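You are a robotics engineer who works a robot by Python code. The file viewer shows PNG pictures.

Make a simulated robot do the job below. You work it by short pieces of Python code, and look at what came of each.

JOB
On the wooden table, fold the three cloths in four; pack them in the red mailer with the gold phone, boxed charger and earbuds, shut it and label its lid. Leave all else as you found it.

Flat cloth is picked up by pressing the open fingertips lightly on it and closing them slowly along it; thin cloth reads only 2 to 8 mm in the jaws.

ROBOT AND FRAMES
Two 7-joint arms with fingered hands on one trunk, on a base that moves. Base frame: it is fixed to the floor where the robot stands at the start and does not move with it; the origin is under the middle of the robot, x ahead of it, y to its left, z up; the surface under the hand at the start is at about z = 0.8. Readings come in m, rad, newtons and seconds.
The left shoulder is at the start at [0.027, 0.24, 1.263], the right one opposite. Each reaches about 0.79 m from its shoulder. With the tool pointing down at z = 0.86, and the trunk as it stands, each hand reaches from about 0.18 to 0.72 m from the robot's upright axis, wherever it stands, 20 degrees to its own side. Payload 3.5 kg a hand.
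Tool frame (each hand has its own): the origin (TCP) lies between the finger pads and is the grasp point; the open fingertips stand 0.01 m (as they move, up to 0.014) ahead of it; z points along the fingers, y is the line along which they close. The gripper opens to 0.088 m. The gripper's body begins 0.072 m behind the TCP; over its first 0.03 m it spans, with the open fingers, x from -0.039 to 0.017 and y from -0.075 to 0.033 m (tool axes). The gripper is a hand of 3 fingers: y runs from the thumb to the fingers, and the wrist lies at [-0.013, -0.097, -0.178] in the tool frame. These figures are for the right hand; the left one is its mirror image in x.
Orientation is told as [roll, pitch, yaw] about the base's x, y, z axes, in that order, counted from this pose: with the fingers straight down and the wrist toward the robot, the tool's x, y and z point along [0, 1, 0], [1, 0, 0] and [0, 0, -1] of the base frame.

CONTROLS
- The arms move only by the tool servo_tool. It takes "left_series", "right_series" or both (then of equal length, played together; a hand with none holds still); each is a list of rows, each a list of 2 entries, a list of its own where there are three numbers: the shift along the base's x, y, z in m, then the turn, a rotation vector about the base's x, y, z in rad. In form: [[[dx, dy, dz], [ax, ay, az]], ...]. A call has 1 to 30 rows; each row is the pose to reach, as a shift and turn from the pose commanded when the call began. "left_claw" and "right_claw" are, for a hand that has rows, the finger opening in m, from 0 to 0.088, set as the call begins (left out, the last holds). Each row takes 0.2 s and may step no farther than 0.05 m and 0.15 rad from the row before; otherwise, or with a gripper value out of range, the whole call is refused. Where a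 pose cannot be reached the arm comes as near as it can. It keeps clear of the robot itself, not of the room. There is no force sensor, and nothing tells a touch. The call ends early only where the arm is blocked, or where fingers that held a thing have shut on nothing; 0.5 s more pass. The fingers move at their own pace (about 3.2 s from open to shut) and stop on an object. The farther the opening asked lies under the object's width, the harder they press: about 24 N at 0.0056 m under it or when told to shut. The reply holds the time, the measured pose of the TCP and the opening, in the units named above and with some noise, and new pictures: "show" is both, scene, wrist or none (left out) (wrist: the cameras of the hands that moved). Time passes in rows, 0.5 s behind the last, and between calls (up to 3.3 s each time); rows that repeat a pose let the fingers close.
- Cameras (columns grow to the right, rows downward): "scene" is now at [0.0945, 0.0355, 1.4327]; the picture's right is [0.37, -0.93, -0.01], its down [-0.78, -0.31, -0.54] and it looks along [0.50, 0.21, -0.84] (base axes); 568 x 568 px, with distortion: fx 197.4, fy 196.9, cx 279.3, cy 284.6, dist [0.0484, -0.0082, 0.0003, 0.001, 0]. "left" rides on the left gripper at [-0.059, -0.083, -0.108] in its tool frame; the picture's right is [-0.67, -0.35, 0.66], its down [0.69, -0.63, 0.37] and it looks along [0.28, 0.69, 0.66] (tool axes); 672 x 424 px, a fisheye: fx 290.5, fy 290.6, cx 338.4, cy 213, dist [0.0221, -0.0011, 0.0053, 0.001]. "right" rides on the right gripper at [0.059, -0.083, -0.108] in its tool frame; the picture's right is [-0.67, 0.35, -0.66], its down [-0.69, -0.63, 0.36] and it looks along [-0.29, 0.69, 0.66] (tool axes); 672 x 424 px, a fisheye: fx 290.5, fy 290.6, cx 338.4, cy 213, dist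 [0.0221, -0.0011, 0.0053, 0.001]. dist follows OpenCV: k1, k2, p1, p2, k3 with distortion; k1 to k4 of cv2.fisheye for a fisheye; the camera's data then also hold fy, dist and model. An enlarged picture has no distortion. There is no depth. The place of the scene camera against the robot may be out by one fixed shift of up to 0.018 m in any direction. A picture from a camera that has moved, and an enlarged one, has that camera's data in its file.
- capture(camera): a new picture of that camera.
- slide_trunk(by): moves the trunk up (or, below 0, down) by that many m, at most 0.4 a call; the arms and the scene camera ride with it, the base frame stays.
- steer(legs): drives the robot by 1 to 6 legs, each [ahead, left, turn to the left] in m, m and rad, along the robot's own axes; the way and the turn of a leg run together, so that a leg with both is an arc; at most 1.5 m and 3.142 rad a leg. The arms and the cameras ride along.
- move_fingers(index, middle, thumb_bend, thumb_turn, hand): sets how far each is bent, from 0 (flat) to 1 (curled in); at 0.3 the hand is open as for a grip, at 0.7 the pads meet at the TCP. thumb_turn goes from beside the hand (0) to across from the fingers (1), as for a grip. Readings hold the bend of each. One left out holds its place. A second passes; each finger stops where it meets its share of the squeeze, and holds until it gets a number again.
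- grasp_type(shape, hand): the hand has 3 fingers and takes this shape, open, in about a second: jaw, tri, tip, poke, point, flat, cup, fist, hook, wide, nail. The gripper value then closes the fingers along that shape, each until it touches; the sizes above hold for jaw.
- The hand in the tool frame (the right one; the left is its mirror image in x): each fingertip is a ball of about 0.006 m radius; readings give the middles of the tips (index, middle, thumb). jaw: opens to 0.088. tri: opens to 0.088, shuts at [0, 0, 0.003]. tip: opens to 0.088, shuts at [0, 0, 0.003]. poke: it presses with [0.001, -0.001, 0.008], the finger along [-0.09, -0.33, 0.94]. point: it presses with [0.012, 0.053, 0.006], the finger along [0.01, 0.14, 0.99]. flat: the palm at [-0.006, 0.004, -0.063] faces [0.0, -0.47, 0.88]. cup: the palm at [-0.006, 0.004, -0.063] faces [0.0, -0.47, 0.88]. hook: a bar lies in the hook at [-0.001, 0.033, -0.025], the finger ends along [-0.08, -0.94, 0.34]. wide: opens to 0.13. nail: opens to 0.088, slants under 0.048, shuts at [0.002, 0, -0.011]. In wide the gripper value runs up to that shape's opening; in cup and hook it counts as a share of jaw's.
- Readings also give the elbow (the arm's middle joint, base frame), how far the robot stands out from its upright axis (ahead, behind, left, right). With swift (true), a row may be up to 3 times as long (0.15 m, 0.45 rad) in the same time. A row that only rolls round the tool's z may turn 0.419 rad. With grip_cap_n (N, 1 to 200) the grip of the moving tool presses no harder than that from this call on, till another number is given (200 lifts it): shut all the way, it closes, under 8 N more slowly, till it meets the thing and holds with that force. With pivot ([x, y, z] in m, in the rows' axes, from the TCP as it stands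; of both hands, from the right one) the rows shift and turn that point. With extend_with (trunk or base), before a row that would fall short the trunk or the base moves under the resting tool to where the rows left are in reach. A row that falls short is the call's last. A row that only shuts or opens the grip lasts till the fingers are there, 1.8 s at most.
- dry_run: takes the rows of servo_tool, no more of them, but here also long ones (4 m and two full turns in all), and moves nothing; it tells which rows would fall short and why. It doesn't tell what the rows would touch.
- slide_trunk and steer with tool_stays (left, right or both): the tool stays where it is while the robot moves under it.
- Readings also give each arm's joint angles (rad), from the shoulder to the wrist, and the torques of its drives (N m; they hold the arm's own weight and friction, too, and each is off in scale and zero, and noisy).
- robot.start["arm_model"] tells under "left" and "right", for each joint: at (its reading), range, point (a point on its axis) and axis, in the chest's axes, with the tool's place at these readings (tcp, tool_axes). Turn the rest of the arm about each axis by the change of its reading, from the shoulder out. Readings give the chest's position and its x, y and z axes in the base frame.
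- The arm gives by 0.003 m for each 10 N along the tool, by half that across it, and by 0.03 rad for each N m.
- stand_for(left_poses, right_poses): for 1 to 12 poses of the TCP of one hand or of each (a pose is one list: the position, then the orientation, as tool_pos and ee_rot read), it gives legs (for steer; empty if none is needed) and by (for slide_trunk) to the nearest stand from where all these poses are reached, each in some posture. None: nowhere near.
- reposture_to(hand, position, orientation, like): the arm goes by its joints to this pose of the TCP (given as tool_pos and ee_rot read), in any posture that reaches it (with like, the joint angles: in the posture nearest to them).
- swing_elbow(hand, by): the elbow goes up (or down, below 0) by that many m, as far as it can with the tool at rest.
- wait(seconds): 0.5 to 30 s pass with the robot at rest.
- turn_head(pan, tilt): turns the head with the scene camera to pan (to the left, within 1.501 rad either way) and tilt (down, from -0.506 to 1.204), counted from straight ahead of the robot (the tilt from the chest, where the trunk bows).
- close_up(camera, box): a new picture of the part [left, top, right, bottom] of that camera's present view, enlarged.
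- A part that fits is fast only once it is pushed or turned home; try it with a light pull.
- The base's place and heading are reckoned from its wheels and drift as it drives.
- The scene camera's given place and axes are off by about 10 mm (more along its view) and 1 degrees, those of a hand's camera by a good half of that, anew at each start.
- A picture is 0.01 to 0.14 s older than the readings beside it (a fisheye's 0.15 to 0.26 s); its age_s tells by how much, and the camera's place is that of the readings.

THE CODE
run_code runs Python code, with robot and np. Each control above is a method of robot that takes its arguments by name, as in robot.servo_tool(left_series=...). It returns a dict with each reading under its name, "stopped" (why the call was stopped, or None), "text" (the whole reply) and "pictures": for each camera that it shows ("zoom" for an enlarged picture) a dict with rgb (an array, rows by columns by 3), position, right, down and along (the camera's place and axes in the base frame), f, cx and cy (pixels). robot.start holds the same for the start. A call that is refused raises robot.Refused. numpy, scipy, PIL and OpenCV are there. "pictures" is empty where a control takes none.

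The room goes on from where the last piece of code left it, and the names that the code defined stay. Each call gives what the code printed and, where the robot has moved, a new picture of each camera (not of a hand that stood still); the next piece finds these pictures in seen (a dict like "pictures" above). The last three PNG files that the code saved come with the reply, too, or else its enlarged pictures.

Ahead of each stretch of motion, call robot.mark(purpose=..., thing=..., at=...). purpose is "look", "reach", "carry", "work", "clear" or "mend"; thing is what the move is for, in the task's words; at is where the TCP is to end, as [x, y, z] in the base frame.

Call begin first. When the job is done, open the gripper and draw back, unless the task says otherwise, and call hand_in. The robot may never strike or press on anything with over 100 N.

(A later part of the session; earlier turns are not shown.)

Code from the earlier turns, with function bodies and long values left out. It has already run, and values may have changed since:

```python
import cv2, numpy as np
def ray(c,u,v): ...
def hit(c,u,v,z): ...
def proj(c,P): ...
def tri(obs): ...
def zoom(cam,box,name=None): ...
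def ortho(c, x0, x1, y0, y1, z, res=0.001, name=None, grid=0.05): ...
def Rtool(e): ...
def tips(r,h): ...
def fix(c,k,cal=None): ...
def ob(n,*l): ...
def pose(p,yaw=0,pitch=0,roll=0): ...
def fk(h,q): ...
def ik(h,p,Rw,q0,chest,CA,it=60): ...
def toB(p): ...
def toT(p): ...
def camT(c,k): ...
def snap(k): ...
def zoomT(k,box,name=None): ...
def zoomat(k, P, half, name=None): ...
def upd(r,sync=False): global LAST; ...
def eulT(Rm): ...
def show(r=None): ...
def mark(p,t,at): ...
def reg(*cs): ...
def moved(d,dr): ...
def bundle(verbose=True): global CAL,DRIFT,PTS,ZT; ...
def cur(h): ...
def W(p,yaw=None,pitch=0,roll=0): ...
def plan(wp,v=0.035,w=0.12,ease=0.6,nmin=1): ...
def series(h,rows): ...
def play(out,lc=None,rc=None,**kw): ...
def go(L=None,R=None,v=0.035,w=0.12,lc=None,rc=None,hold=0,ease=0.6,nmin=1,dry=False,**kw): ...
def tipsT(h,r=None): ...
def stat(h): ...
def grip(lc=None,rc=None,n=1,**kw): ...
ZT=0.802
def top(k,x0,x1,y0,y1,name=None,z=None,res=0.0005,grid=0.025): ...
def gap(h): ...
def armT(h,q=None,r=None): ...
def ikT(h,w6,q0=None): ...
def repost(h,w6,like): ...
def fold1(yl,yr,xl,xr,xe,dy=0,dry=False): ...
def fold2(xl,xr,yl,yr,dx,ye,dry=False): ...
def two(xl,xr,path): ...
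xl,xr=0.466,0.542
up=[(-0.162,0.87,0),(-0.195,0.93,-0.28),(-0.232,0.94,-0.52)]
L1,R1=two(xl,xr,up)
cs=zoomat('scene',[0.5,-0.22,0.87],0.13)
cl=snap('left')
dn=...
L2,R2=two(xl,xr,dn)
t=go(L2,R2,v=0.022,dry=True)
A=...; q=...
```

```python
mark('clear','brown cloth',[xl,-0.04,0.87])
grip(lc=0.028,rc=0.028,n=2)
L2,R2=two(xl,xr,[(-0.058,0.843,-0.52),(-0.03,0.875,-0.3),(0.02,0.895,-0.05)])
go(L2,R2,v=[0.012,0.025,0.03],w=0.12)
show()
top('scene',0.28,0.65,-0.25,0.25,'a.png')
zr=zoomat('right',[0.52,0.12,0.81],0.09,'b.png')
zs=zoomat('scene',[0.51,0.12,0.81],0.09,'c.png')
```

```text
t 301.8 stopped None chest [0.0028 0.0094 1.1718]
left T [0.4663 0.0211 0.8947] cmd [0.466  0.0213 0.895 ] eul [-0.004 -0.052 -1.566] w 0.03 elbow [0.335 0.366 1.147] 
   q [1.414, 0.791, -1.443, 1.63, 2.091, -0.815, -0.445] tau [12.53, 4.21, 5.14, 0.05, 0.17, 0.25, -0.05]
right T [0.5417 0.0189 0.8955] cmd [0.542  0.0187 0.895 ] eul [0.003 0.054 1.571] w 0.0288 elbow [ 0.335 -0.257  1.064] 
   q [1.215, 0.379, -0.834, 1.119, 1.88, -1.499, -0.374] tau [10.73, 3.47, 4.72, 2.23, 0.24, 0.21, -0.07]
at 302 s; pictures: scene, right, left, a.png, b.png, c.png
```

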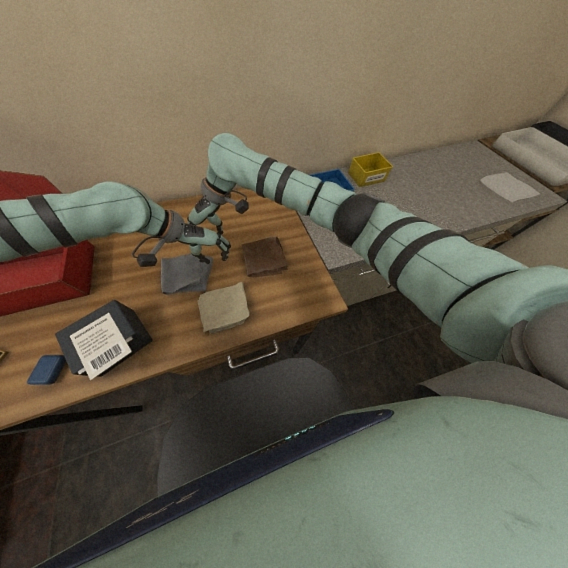

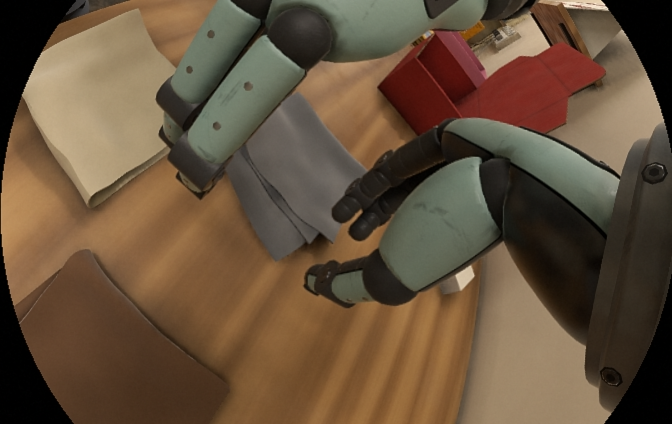

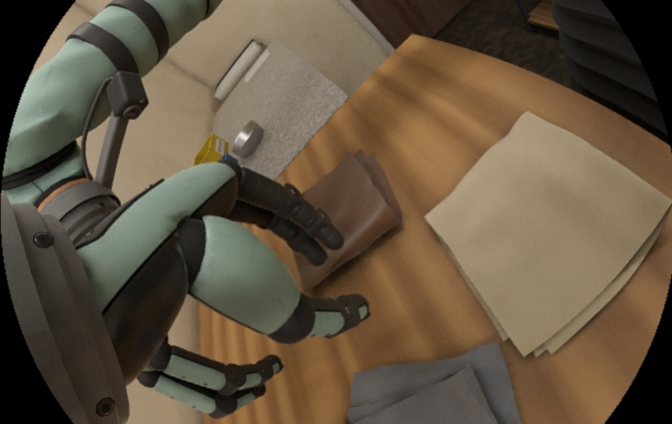

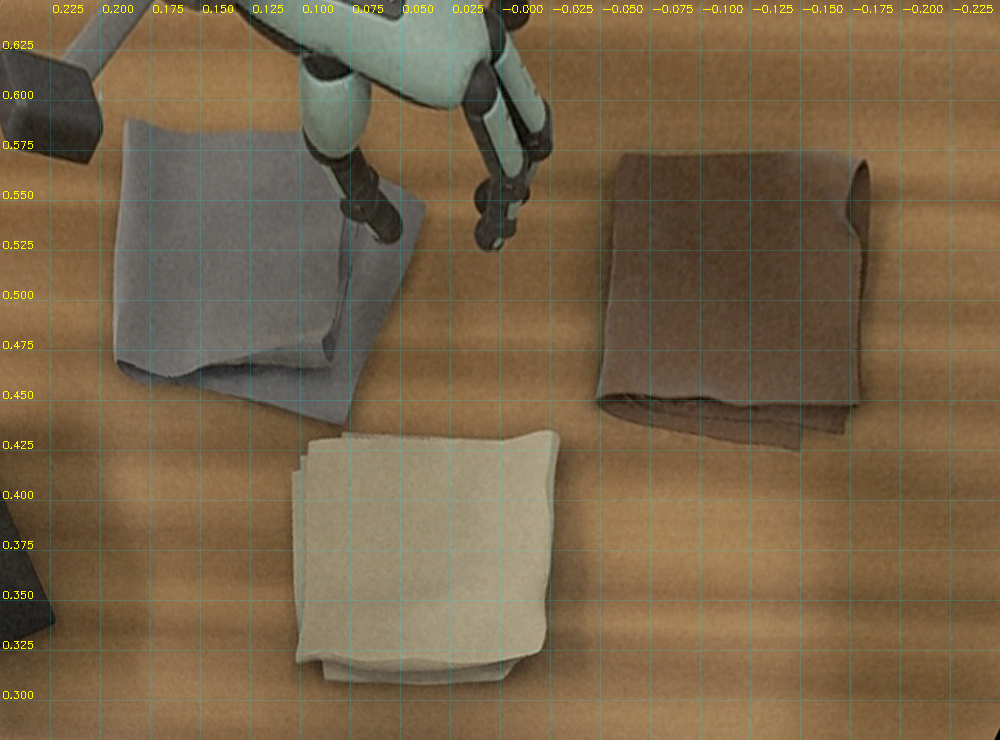

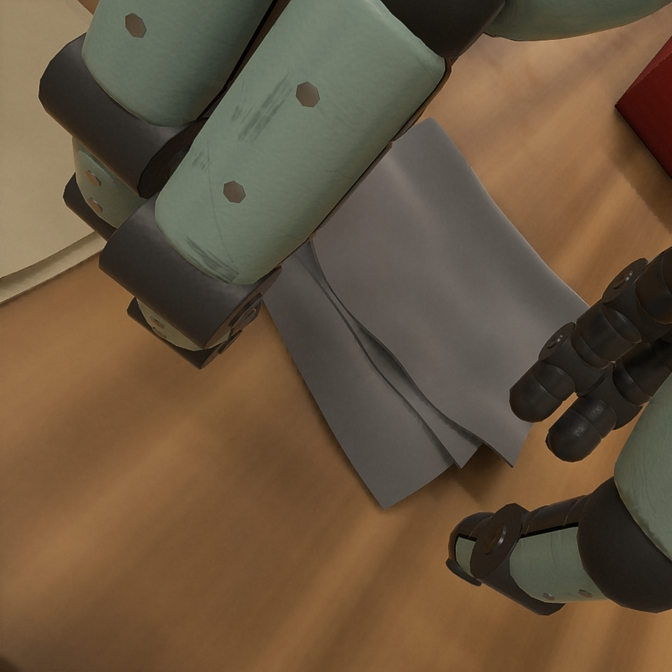

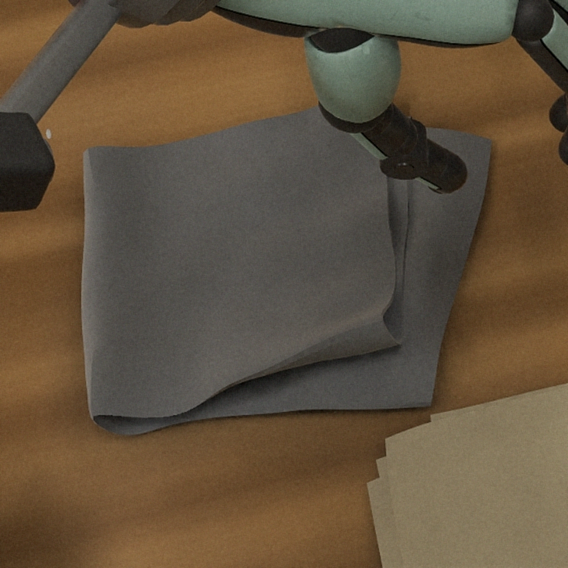

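```python
cs=snap('scene')
def pj(P): return proj(cs,[P])[0]
for P,uv in (([0.548,0.038,ZT],(388,507)),([0.572,0.066,ZT],(461,468)),([0.588,0.082,ZT],(512,467))):
    u,v=pj(P); print(tri([(cs,u,v),(zr,*uv)]))
zl=zoomT('left',[330,300,560,424],'a.png')
top('right',0.42,0.62,0.0,0.22,'b.png',z=0.806,res=0.0003)
```

```text
(array([0.5467, 0.038 , 0.804 ]), [0.00039064372542727476, 0.00039064372542719366])
(array([0.5584, 0.0627, 0.8166]), [0.0011410832785815907, 0.0011410832785817883])
(array([0.5758, 0.079 , 0.8152]), [0.000485979182893035, 0.0004859791828930433])
at 302 s; pictures: a.png, b.png
```

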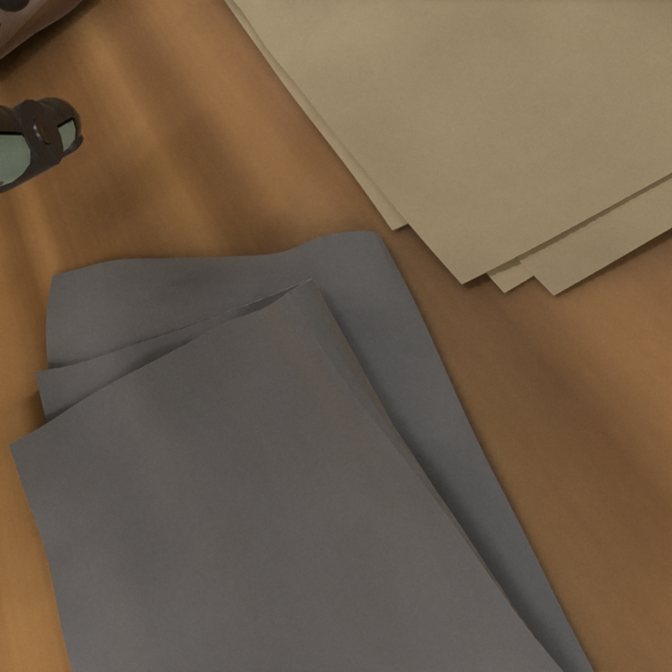

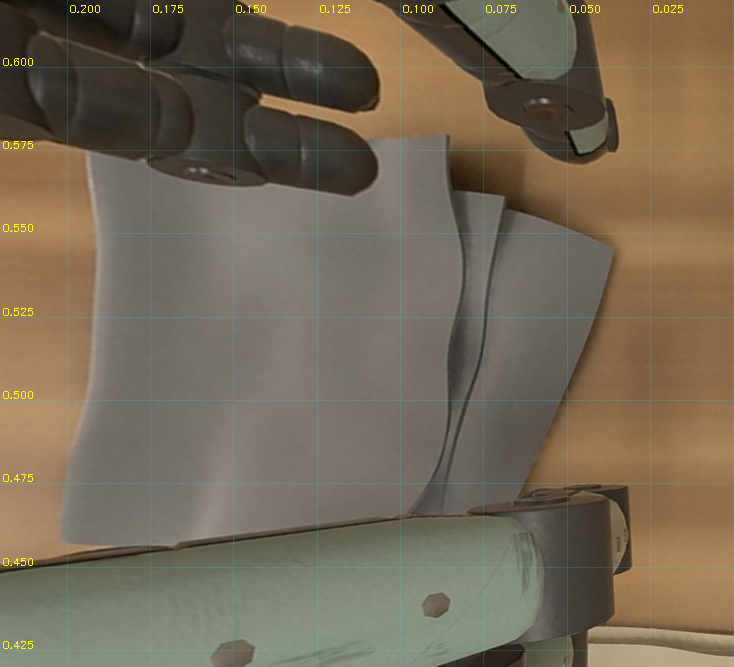

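```python
top('left',0.42,0.60,0.01,0.15,'a.png',z=0.805,res=0.00025,grid=0.01)
top('scene',0.42,0.60,0.01,0.15,'b.png',z=0.805,res=0.00025,grid=0.01)
```

```text
at 302 s; pictures: a.png, b.png
```

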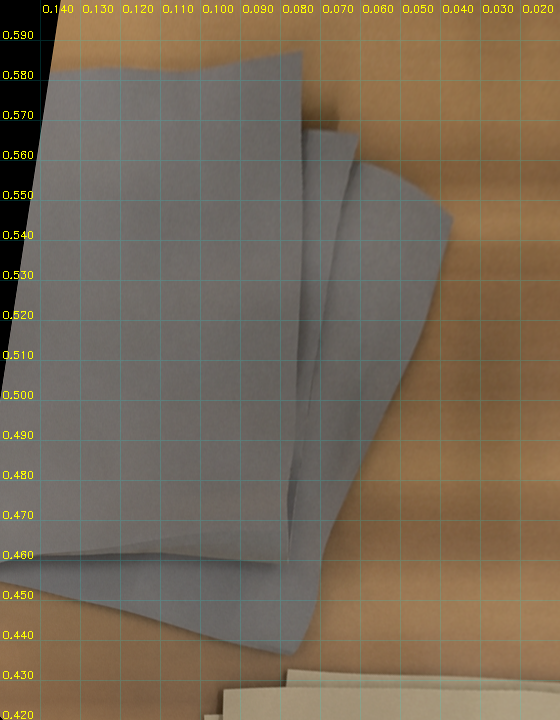

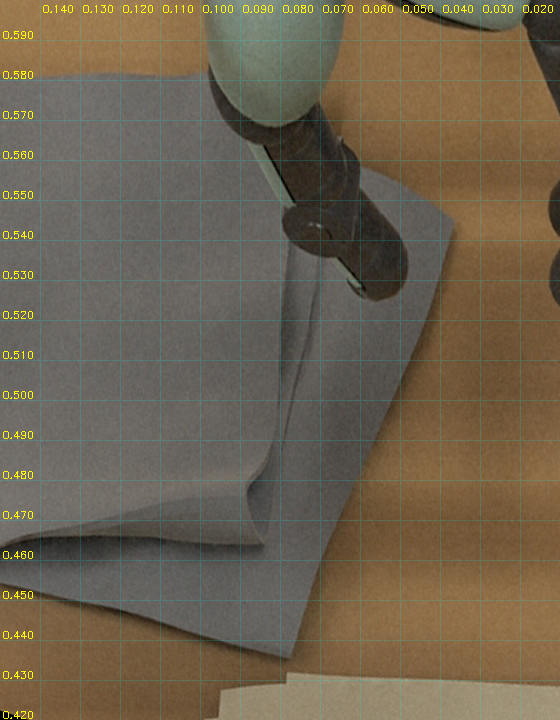

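```python
mark('mend','grey cloth',[0.502,0.065,0.808])
n_=np.array([0.39,0.92,0]);E=np.array([0.497,0.0535,0])
Lw=[W([0.47,0.03,0.893],-1.4,pitch=0),W(E+[0,0,0.86]-0.004*n_,-0.6,pitch=0.018),W(E+[0,0,0.82]+0.002*n_,-0.40,pitch=0.018),W(E+[0,0,0.8145]+0.012*n_,-0.40,pitch=0.018),W(E+[0,0,0.8083]+0.013*n_,-0.40,pitch=0.018)]
Rw=[W([0.54,-0.08,0.905],1.57),W([0.51,-0.15,0.91],1.57),W([0.49,-0.165,0.91],1.57),W([0.488,-0.166,0.91],1.57),W([0.487,-0.166,0.91],1.57)]
t=go(Lw,Rw,v=[0.035,0.03,0.015,0.007,0.005],dry=True)
if 'every row' in t:
    go(Lw,Rw,v=[0.035,0.03,0.015,0.007,0.005],lc=0.036,hold=1)
    zoomat('left',[0.502,0.065,0.81],0.05,'a.png')
    grip(lc=0,n=2,grip_cap_n=12); print(gap('left'))
    zoomat('left',[0.502,0.065,0.81],0.06,'b.png')
    zoomat('right',[0.502,0.085,0.81],0.08,'c.png')
```

```text
19 rows: every row is in reach
left fingertips at the last pose, as now bent (base frame): [[0.587, -0.214, 0.805], [0.591, -0.2, 0.805], [0.549, -0.197, 0.807]]
right fingertips at the last pose, as now bent (base frame): [[0.57, -0.415, 0.907], [0.584, -0.414, 0.907], [0.579, -0.456, 0.908]]
0.0128
at 310 s; pictures: scene, right, left, a.png, b.png, c.png
```

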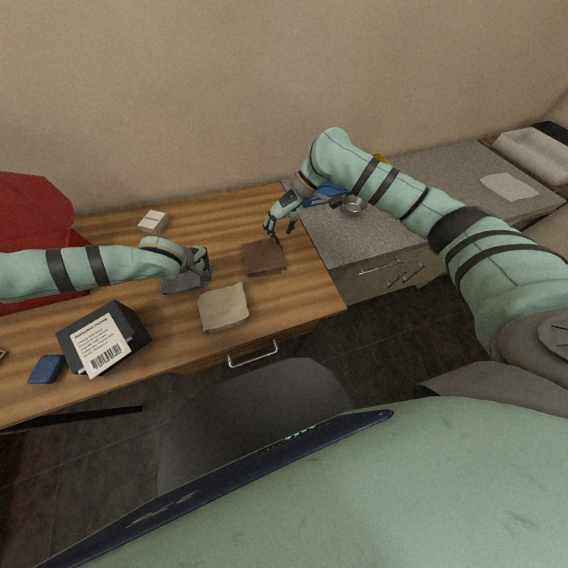

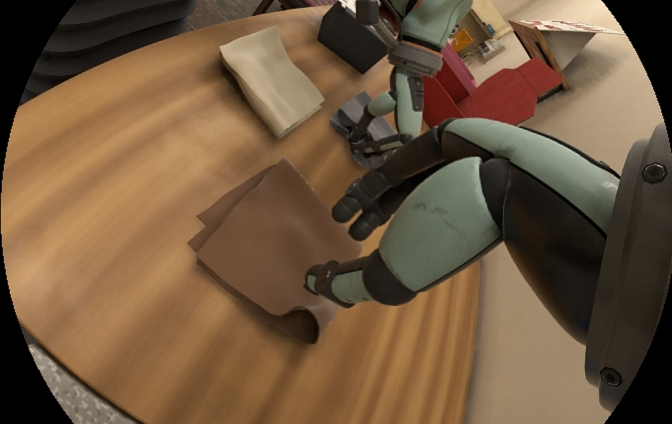

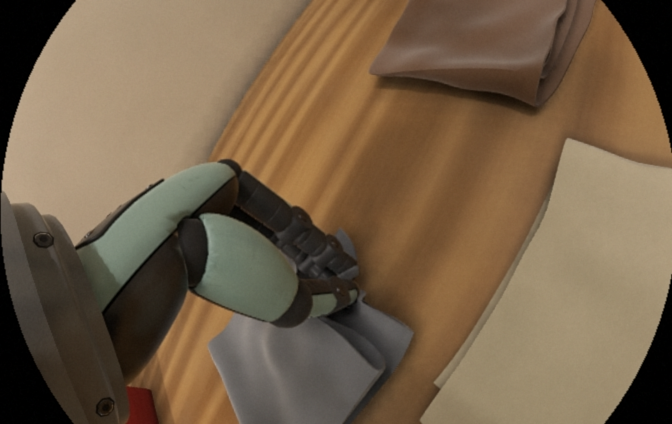

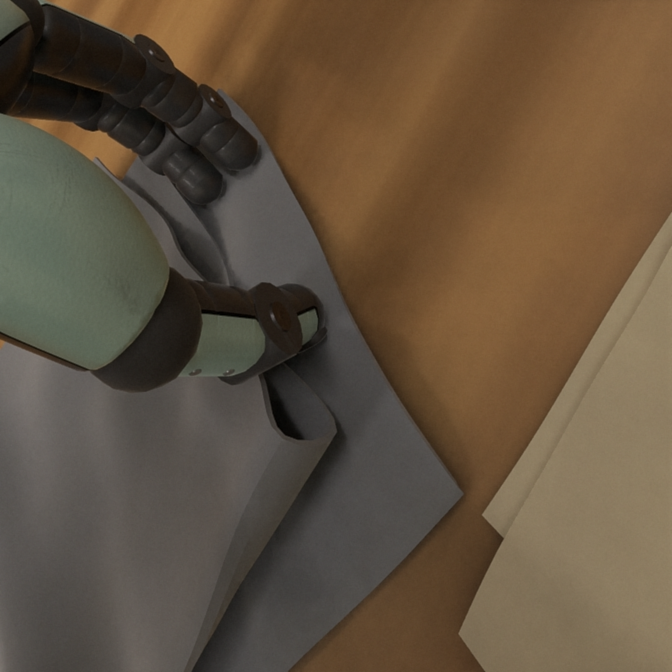

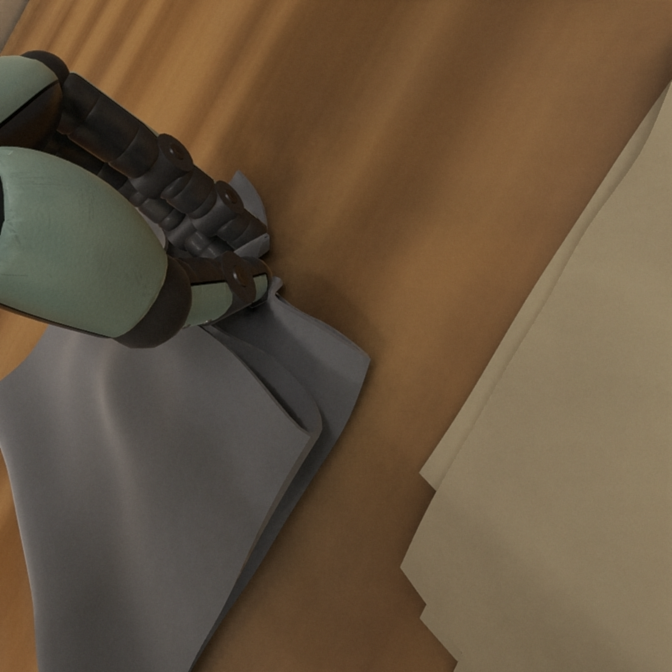

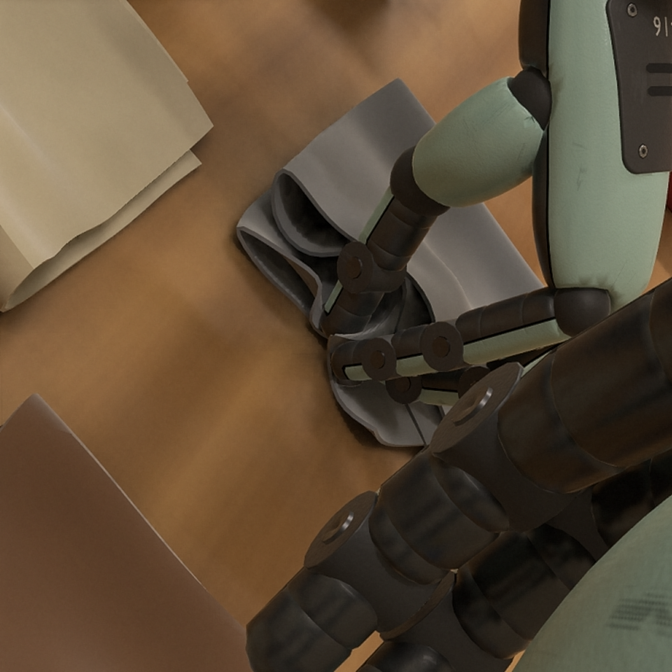

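```python
mark('mend','grey cloth',[0.51,0.1,0.92])
go([W([0.504,0.07,0.85],-0.38),W([0.512,0.095,0.92],-0.25)],v=0.02); print(gap('left'))
zoomat('left',[0.51,0.1,0.87],0.08,'a.png')
zoomat('right',[0.51,0.1,0.87],0.1,'b.png')
zoomat('scene',[0.51,0.12,0.86],0.1,'c.png')
```

```text
0.0128
at 312 s; pictures: scene, left, a.png, b.png, c.png
```

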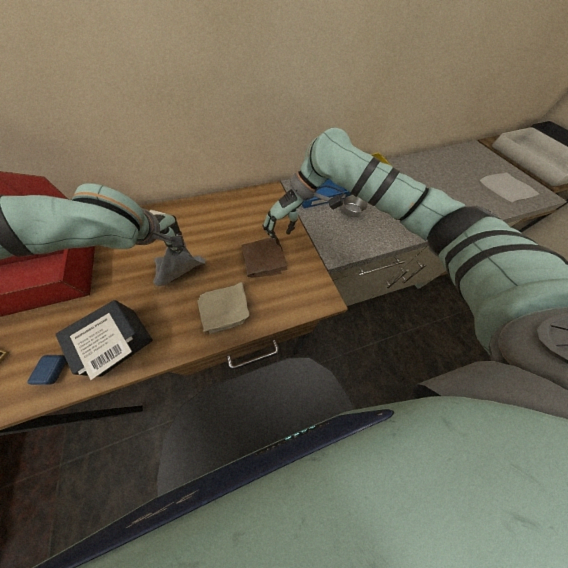

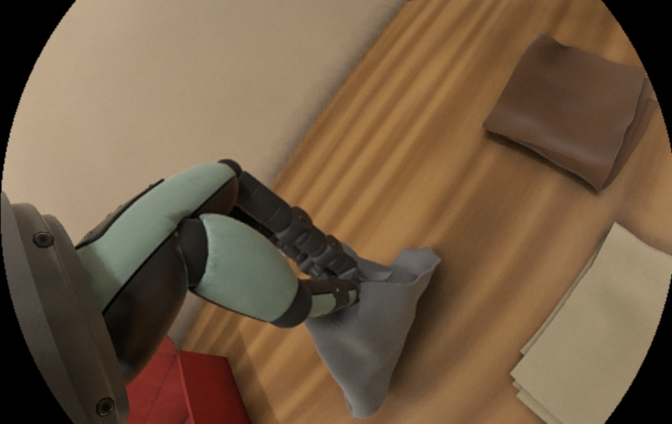

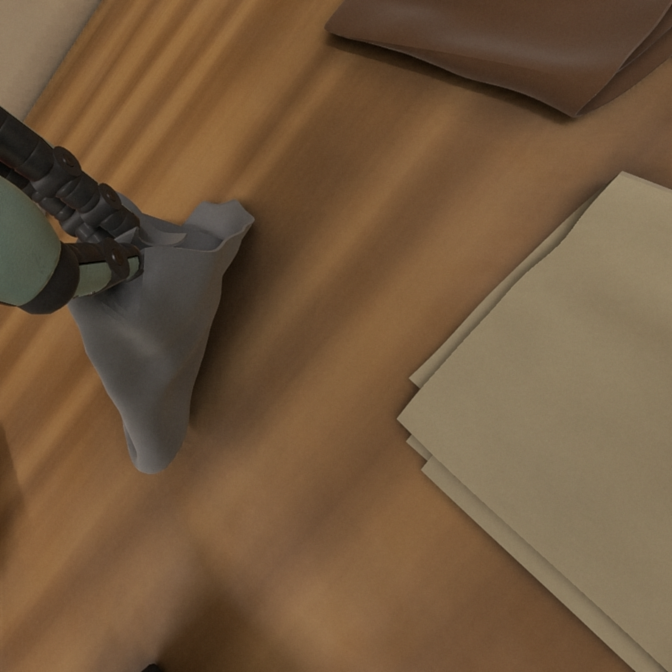

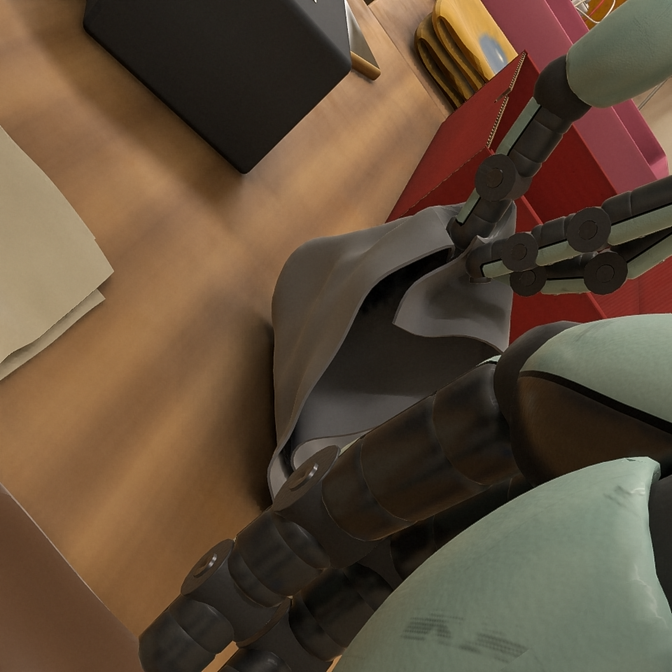

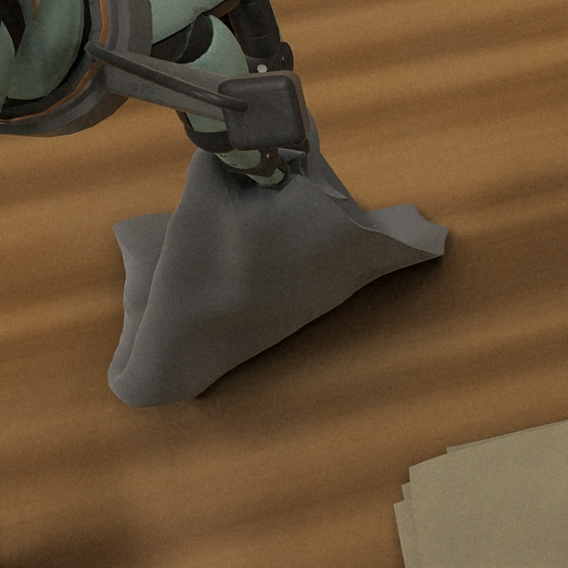

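```python
zl=zoomT('left',[350,210,470,320],'a.png')
zs=zoomat('scene',[0.53,0.05,0.81],0.045,'b.png')
top('left',0.44,0.62,-0.02,0.2,'c.png',z=0.805,res=0.0003,grid=0.02)
show()
```

```text
t 312.2 stopped None chest [0.0021 0.0084 1.1726]
left T [0.5125 0.0949 0.9195] cmd [0.512 0.095 0.92 ] eul [-0.002  0.    -0.255] w 0.0 elbow [0.326 0.39  1.188] 
   q [1.522, 0.918, -1.546, 1.922, 1.162, -1.208, 1.696] tau [11.93, 5.02, 5.35, -0.22, -0.22, -0.05, -0.09]
right T [ 0.4874 -0.1658  0.9102] cmd [ 0.487 -0.166  0.91 ] eul [-0.     0.002  1.57 ] w 0.0288 elbow [ 0.257 -0.418  1.056] 
   q [0.895, 0.883, -0.653, 1.59, 2.121, -1.585, -0.452] tau [8.7, 6.38, 5.63, 1.47, 0.22, 0.25, -0.06]
at 312 s; pictures: a.png, b.png, c.png
```

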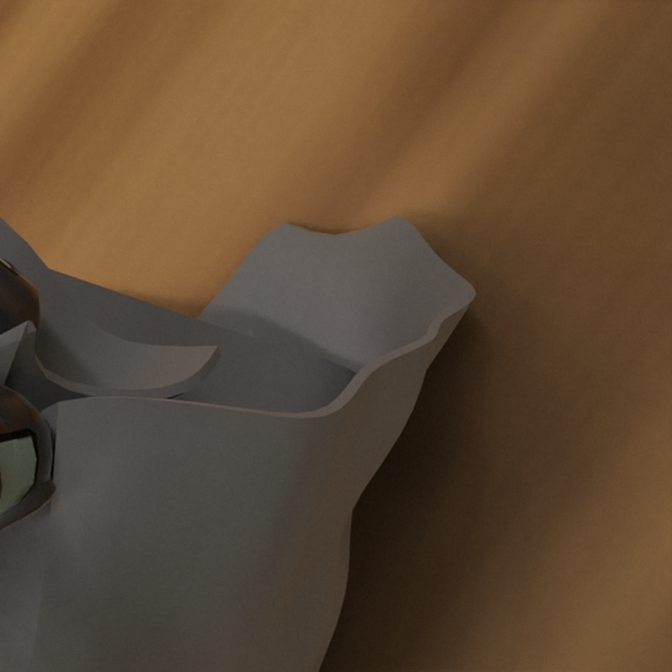

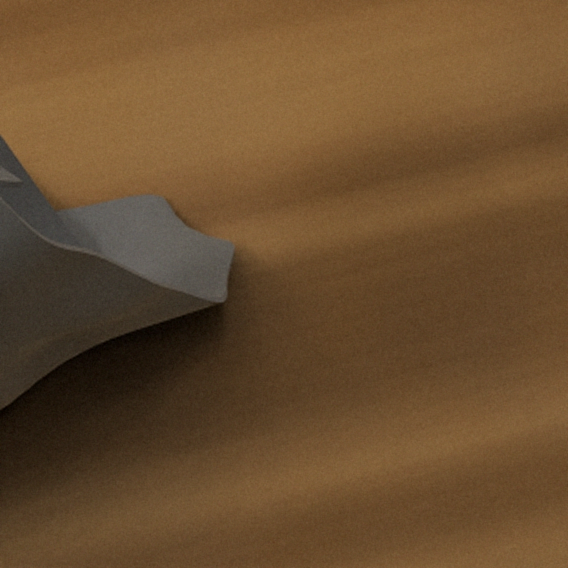

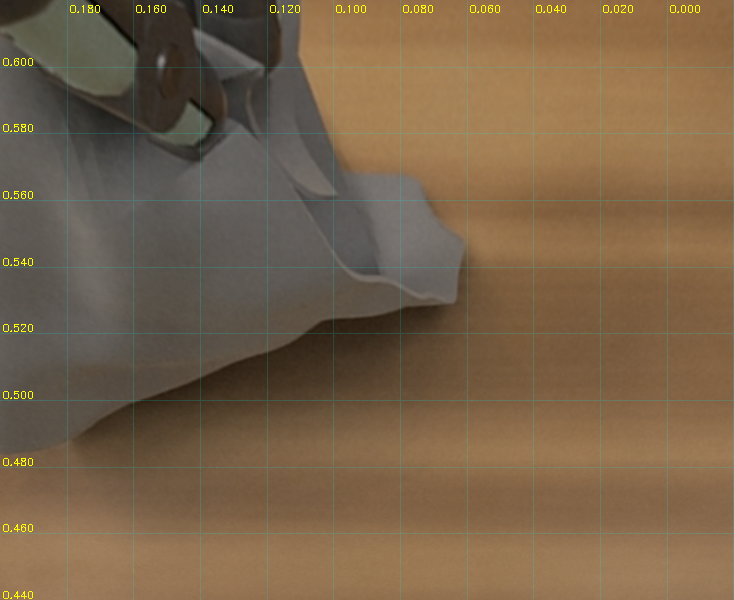

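```python
mark('mend','grey cloth',[0.51,0.235,0.875])
go([W([0.511,0.16,0.91],0.0),W([0.51,0.235,0.875],0.25)],[W([0.5,-0.13,0.905],1.2),W([0.52,-0.06,0.895],0.7)],v=0.022); print(gap('left'))
top('scene',0.42,0.72,-0.02,0.36,'a.png',res=0.0004)
zl=zoomat('left',[0.54,0.14,0.82],0.09,'b.png')
zr=zoomat('right',[0.54,0.14,0.82],0.09,'c.png')
```

```text
0.0128
at 315 s; pictures: scene, right, left, a.png, b.png, c.png
```

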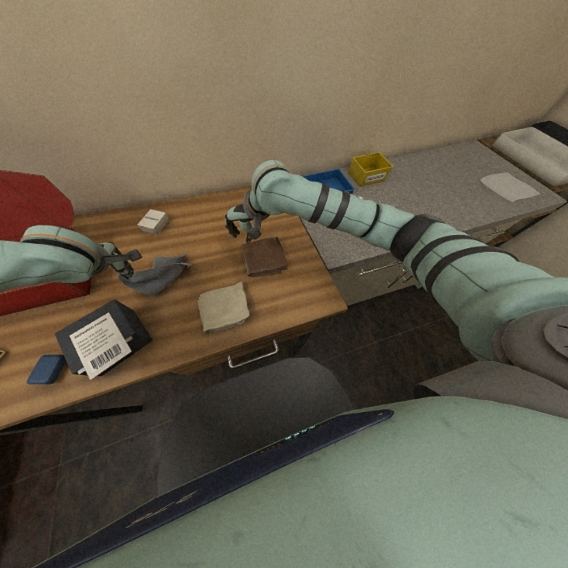

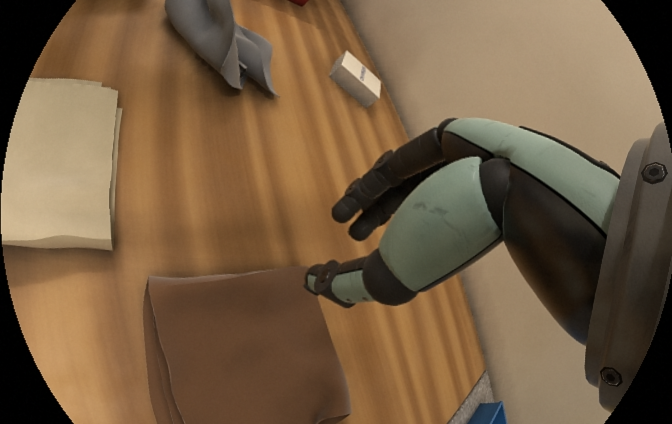

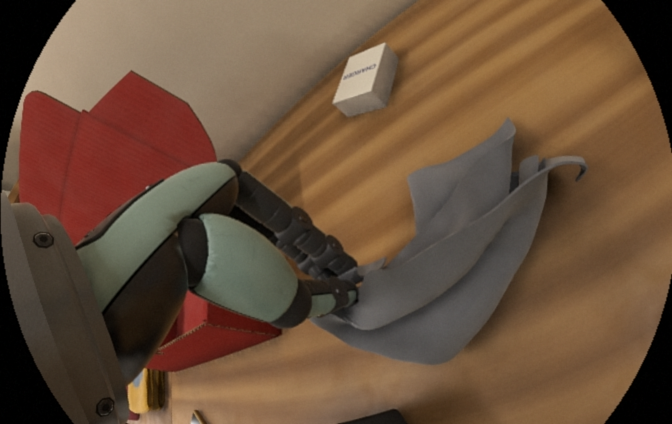

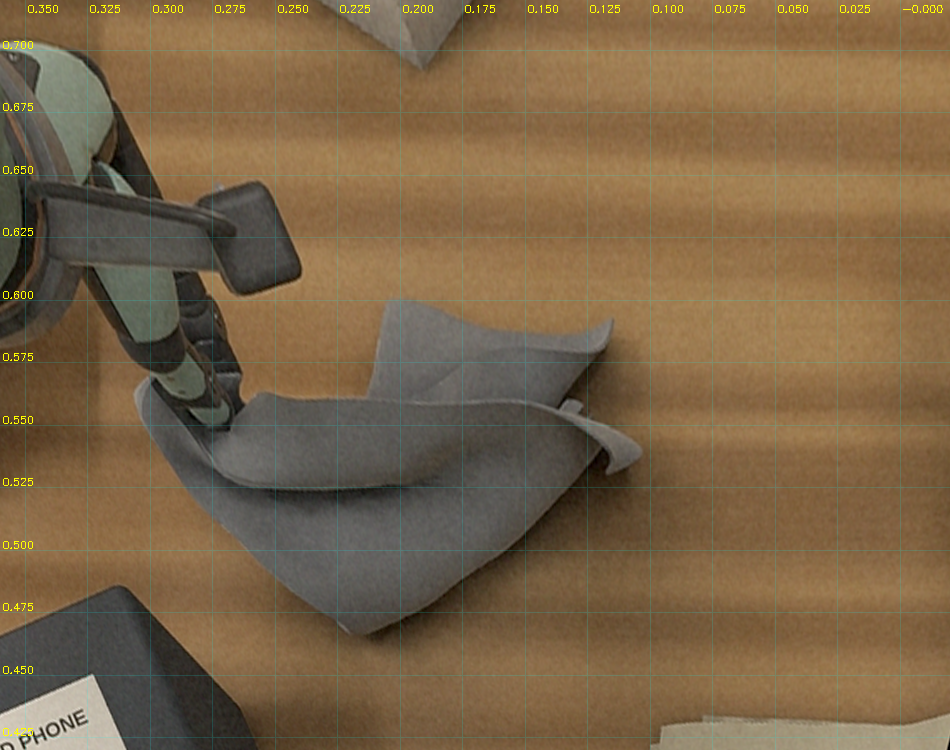

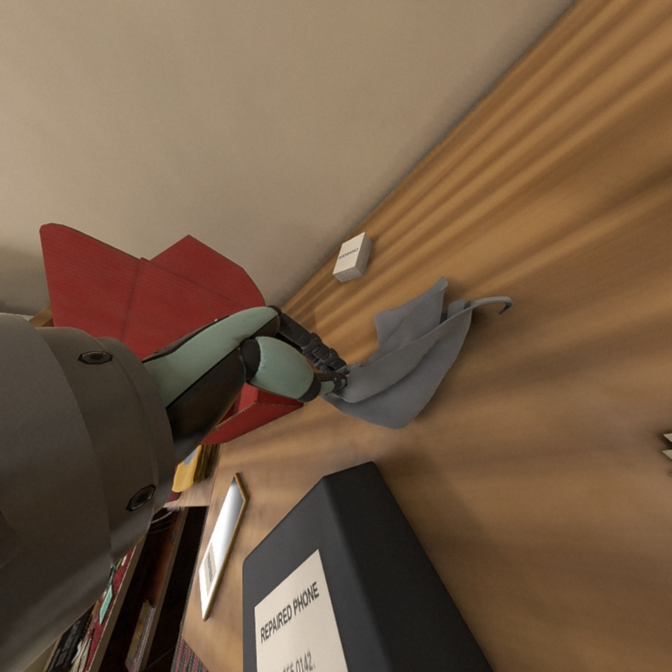

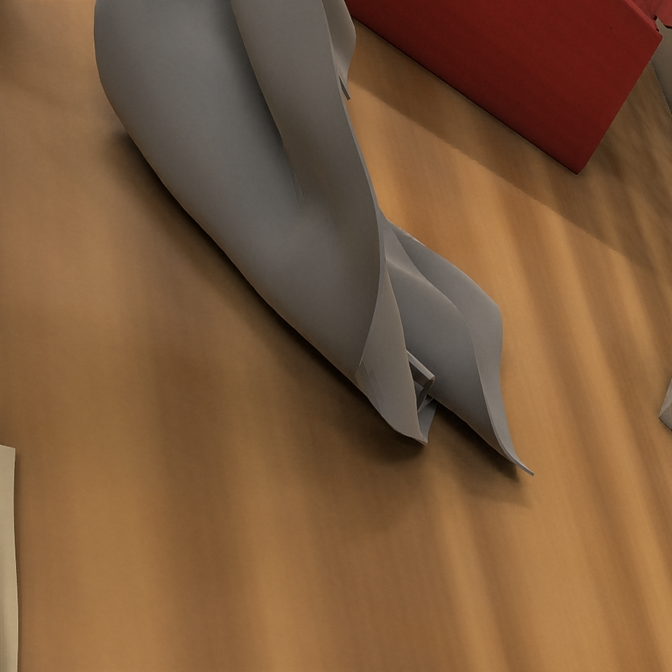

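```python
zl=zoomT('left',[490,110,610,230],'a.png')
zs=zoomat('scene',[0.545,0.125,0.815],0.04,'b.png')
zr=zoomT('right',[205,35,285,115],'c.png')
```

```text
at 315 s; pictures: a.png, b.png, c.png
```

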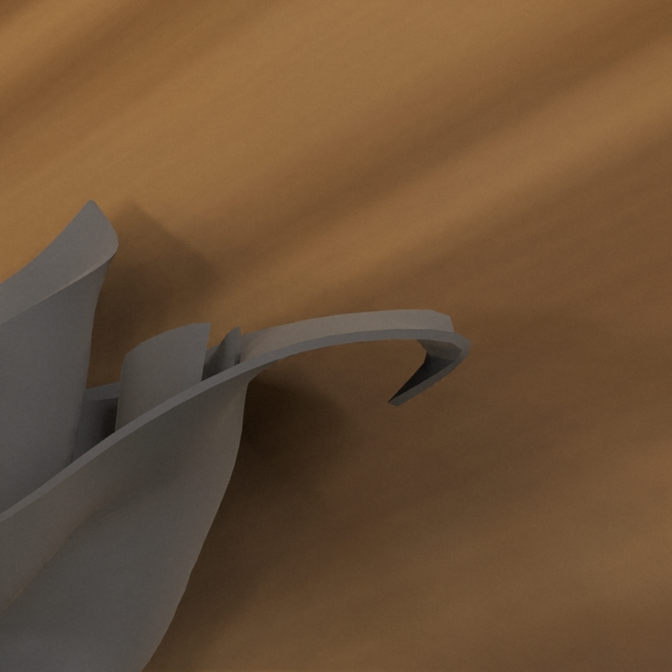

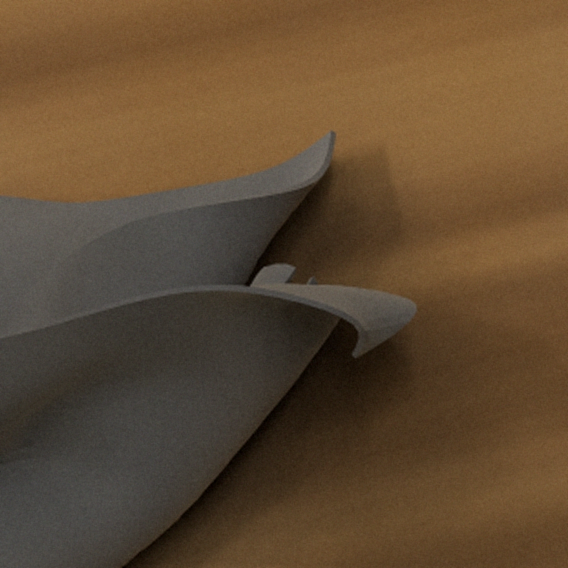

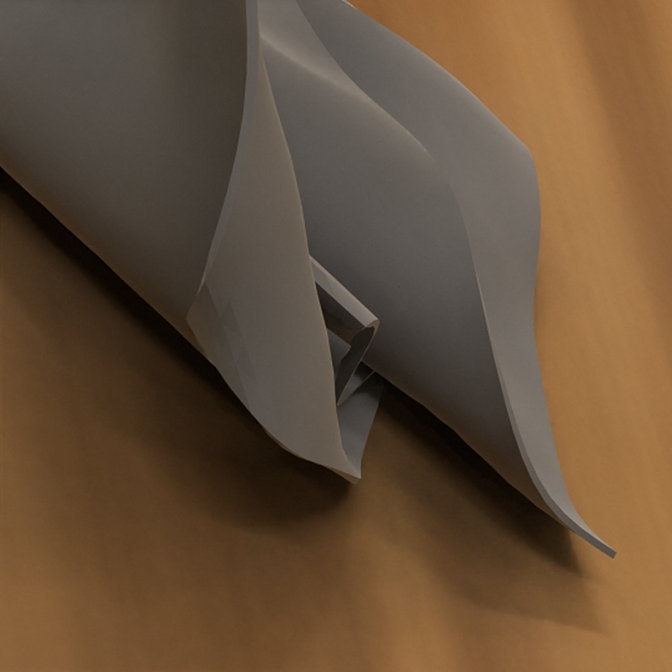

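```python
print('tip',tri([(zl,392,403),(zs,355,356),(zr,188,320)]))
print('corner2',tri([(zl,92,203),(zs,333,133),(zr,614,553)]))
print('roll',tri([(zl,208,325),(zs,294,267),(zr,378,323)]))
# upper edge: intersect left rays with scene polyline
def epi(c1,uv,c2,poly):
    best=None
    poly=np.array(poly,float); pts=np.vstack([np.linspace(poly[i],poly[i+1],20) for i in range(len(poly)-1)])
    for p in pts:
        P,e=tri([(c1,*uv),(c2,*p)])
        if best is None or e[0]<best[1]: best=(np.round(P,4),round(e[0],4),p.round())
    return best
poly=[(0,336),(100,308),(180,290),(240,290),(300,300),(345,316),(360,332)]
for uv in [(465,345),(400,332),(300,347),(200,392),(100,450),(0,520)]: print(uv,epi(zl,uv,zs,poly))
print('apex',epi(zs,(416,306),zl,[(467,345),(452,318),(430,311),(350,314)]))
```

```text
tip (array([0.5099, 0.1096, 0.8296]), [0.0005129316381820932, 0.000457680344537847, 0.00011825399806294019])
corner2 (array([0.585 , 0.1124, 0.8105]), [0.00012797933602130148, 0.00034575128408676067, 0.00021835005948873612])
roll (array([0.5348, 0.1184, 0.8314]), [0.0003592824663333057, 0.0008941237758015318, 0.0012473265752257876])
(465, 345) (array([0.4906, 0.1188, 0.8836]), 0.0, array([205., 290.]))
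(400, 332) (array([0.5   , 0.1168, 0.8704]), 0.0005, array([240., 290.]))
(300, 347) (array([0.5155, 0.1169, 0.8465]), 0.0006, array([281., 297.]))
(200, 392) (array([0.5087, 0.1315, 0.8632]), 0.0, array([172., 292.]))
(100, 450) (array([0.5061, 0.1442, 0.8667]), 0.0, array([ 95., 309.]))
(0, 520) (array([0.5012, 0.1581, 0.872 ]), 0.0001, array([  5., 335.]))
apex (array([0.5197, 0.097 , 0.8273]), 0.0, array([445., 316.]))
at 315 s; pictures: none, as the robot has not moved
```

```python
poly=[(188,320),(205,290),(225,220),(240,150),(250,70),(254,0)]
for uv in [(465,345),(400,332),(300,347),(200,392),(100,450),(0,520)]: print(uv,epi(zl,uv,zr,poly))
for uv in [(360,332),(330,310),(300,300),(240,290),(180,290)]: print(uv,epi(zs,uv,zr,poly))
print(epi(zl,(450,318),zr,[(260,40),(285,140),(310,255),(335,400),(345,450),(358,480)]))
```

```text
(465, 345) (array([0.5071, 0.1046, 0.8446]), 0.0, array([216., 253.]))
(400, 332) (array([0.5077, 0.1112, 0.8549]), 0.0, array([241., 142.]))
(300, 347) (array([0.5081, 0.121 , 0.8625]), 0.0, array([253.,  22.]))
(200, 392) (array([0.5122, 0.1302, 0.8561]), 0.0, array([253.,  26.]))
(100, 450) (array([0.5199, 0.1417, 0.8389]), 0.0, array([246.,  99.]))
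(0, 520) (array([0.5319, 0.1601, 0.8075]), 0.0, array([227., 213.]))
(360, 332) (array([0.5082, 0.1056, 0.8382]), 0.0, array([205., 290.]))
(330, 310) (array([0.5079, 0.108 , 0.8477]), 0.0001, array([227., 213.]))
(300, 300) (array([0.5084, 0.1119, 0.8523]), 0.0, array([238., 157.]))
(240, 290) (array([0.5093, 0.1207, 0.8584]), 0.0, array([251.,  59.]))
(180, 290) (array([0.512 , 0.1314, 0.8586]), 0.0004, array([254.,   0.]))
(array([0.5035, 0.1109, 0.8663]), 0.002, array([261.,  45.]))
at 315 s; pictures: none, as the robot has not moved
```

```python
mark('mend','grey cloth',[0.511,0.117,0.843])
Rw=[W([0.515,0.04,0.893],0.68),W([0.511,0.112,0.885],0.65),W([0.511,0.117,0.865],0.65),W([0.511,0.117,0.843],0.65)]
t=go(None,Rw,v=[0.035,0.025,0.015,0.012],dry=True)
if 'every row' in t:
    go(None,Rw,v=[0.035,0.025,0.015,0.012],rc=0.036,hold=1)
    zoomat('right',[0.511,0.117,0.843],0.04,'a.png')
    grip(rc=0,n=2,grip_cap_n=12); print(gap('right'),gap('left'))
    zoomat('right',[0.511,0.117,0.843],0.04,'b.png')
    zoomat('left',[0.511,0.117,0.843],0.04,'c.png')
```

```text
11 rows: every row is in reach
right fingertips at the last pose, as now bent (base frame): [[0.584, -0.133, 0.84], [0.594, -0.144, 0.84], [0.558, -0.165, 0.841]]
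0.0064 0.0131
at 321 s; pictures: scene, right, a.png, b.png, c.png
```

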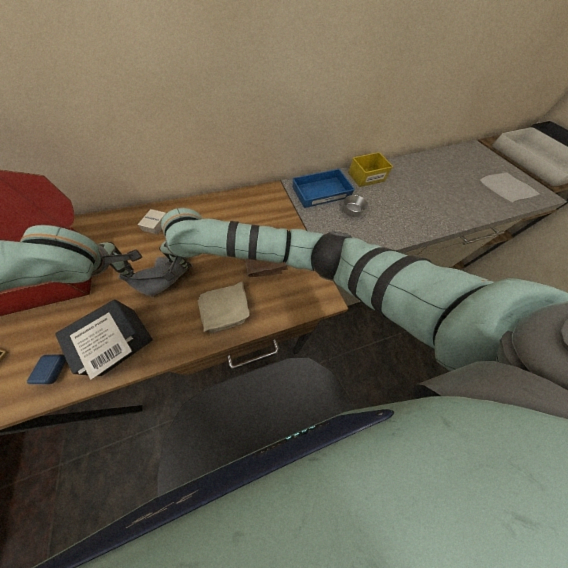

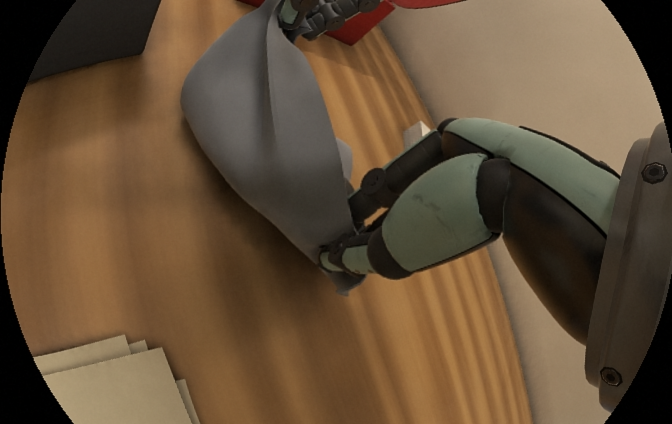

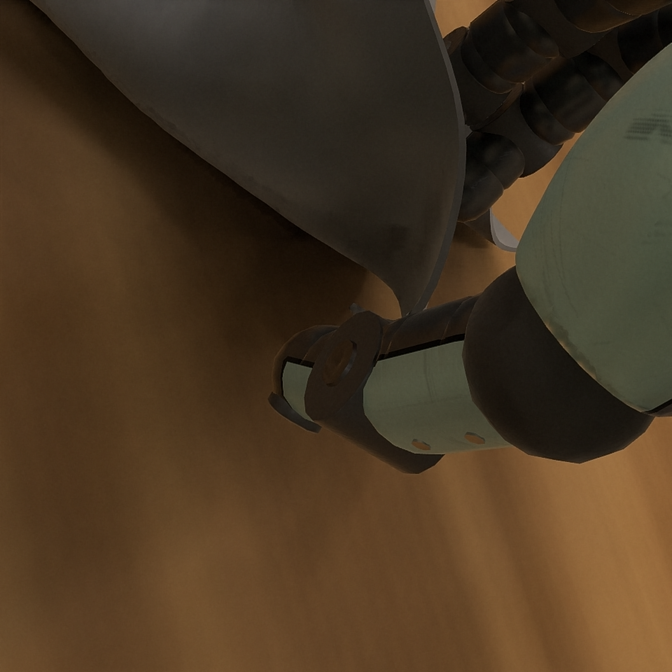

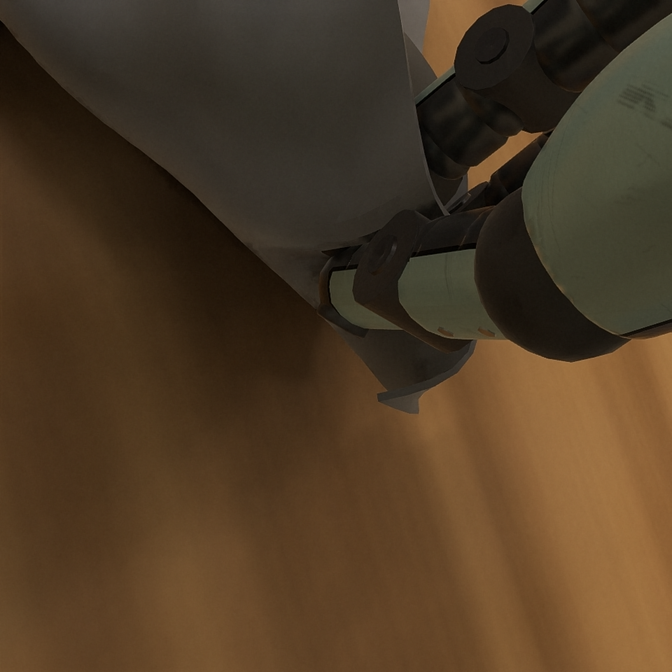

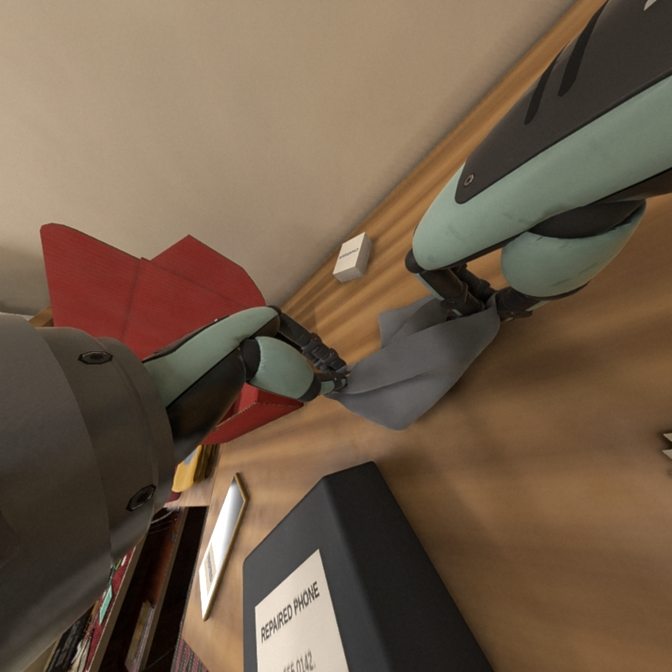

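```python
mark('mend','grey cloth',[0.62,0.135,1.09])
Lw=[W([0.53,0.215,0.96],0.22),W([0.58,0.17,1.06],0.15),W([0.62,0.14,1.095],0.1)]
Rw=[W([0.53,0.094,0.935],0.65),W([0.58,0.047,1.04],0.65),W([0.62,0.016,1.08],0.65)]
t=go(Lw,Rw,v=0.025,dry=True)
if 'every row' in t:
    go(Lw,Rw,v=0.025,hold=1); print(gap('left'),gap('right'))
    zoomat('scene',[0.62,0.1,0.96],0.2,'a.png')
```

```text
14 rows: every row is in reach
left fingertips at the last pose, as now bent (base frame): [[0.681, -0.122, 1.092], [0.68, -0.109, 1.092], [0.668, -0.117, 1.093]]
right fingertips at the last pose, as now bent (base frame): [[0.685, -0.236, 1.078], [0.699, -0.249, 1.076], [0.687, -0.246, 1.077]]
0.0135 0.0064
at 325 s; pictures: scene, right, left, a.png
```

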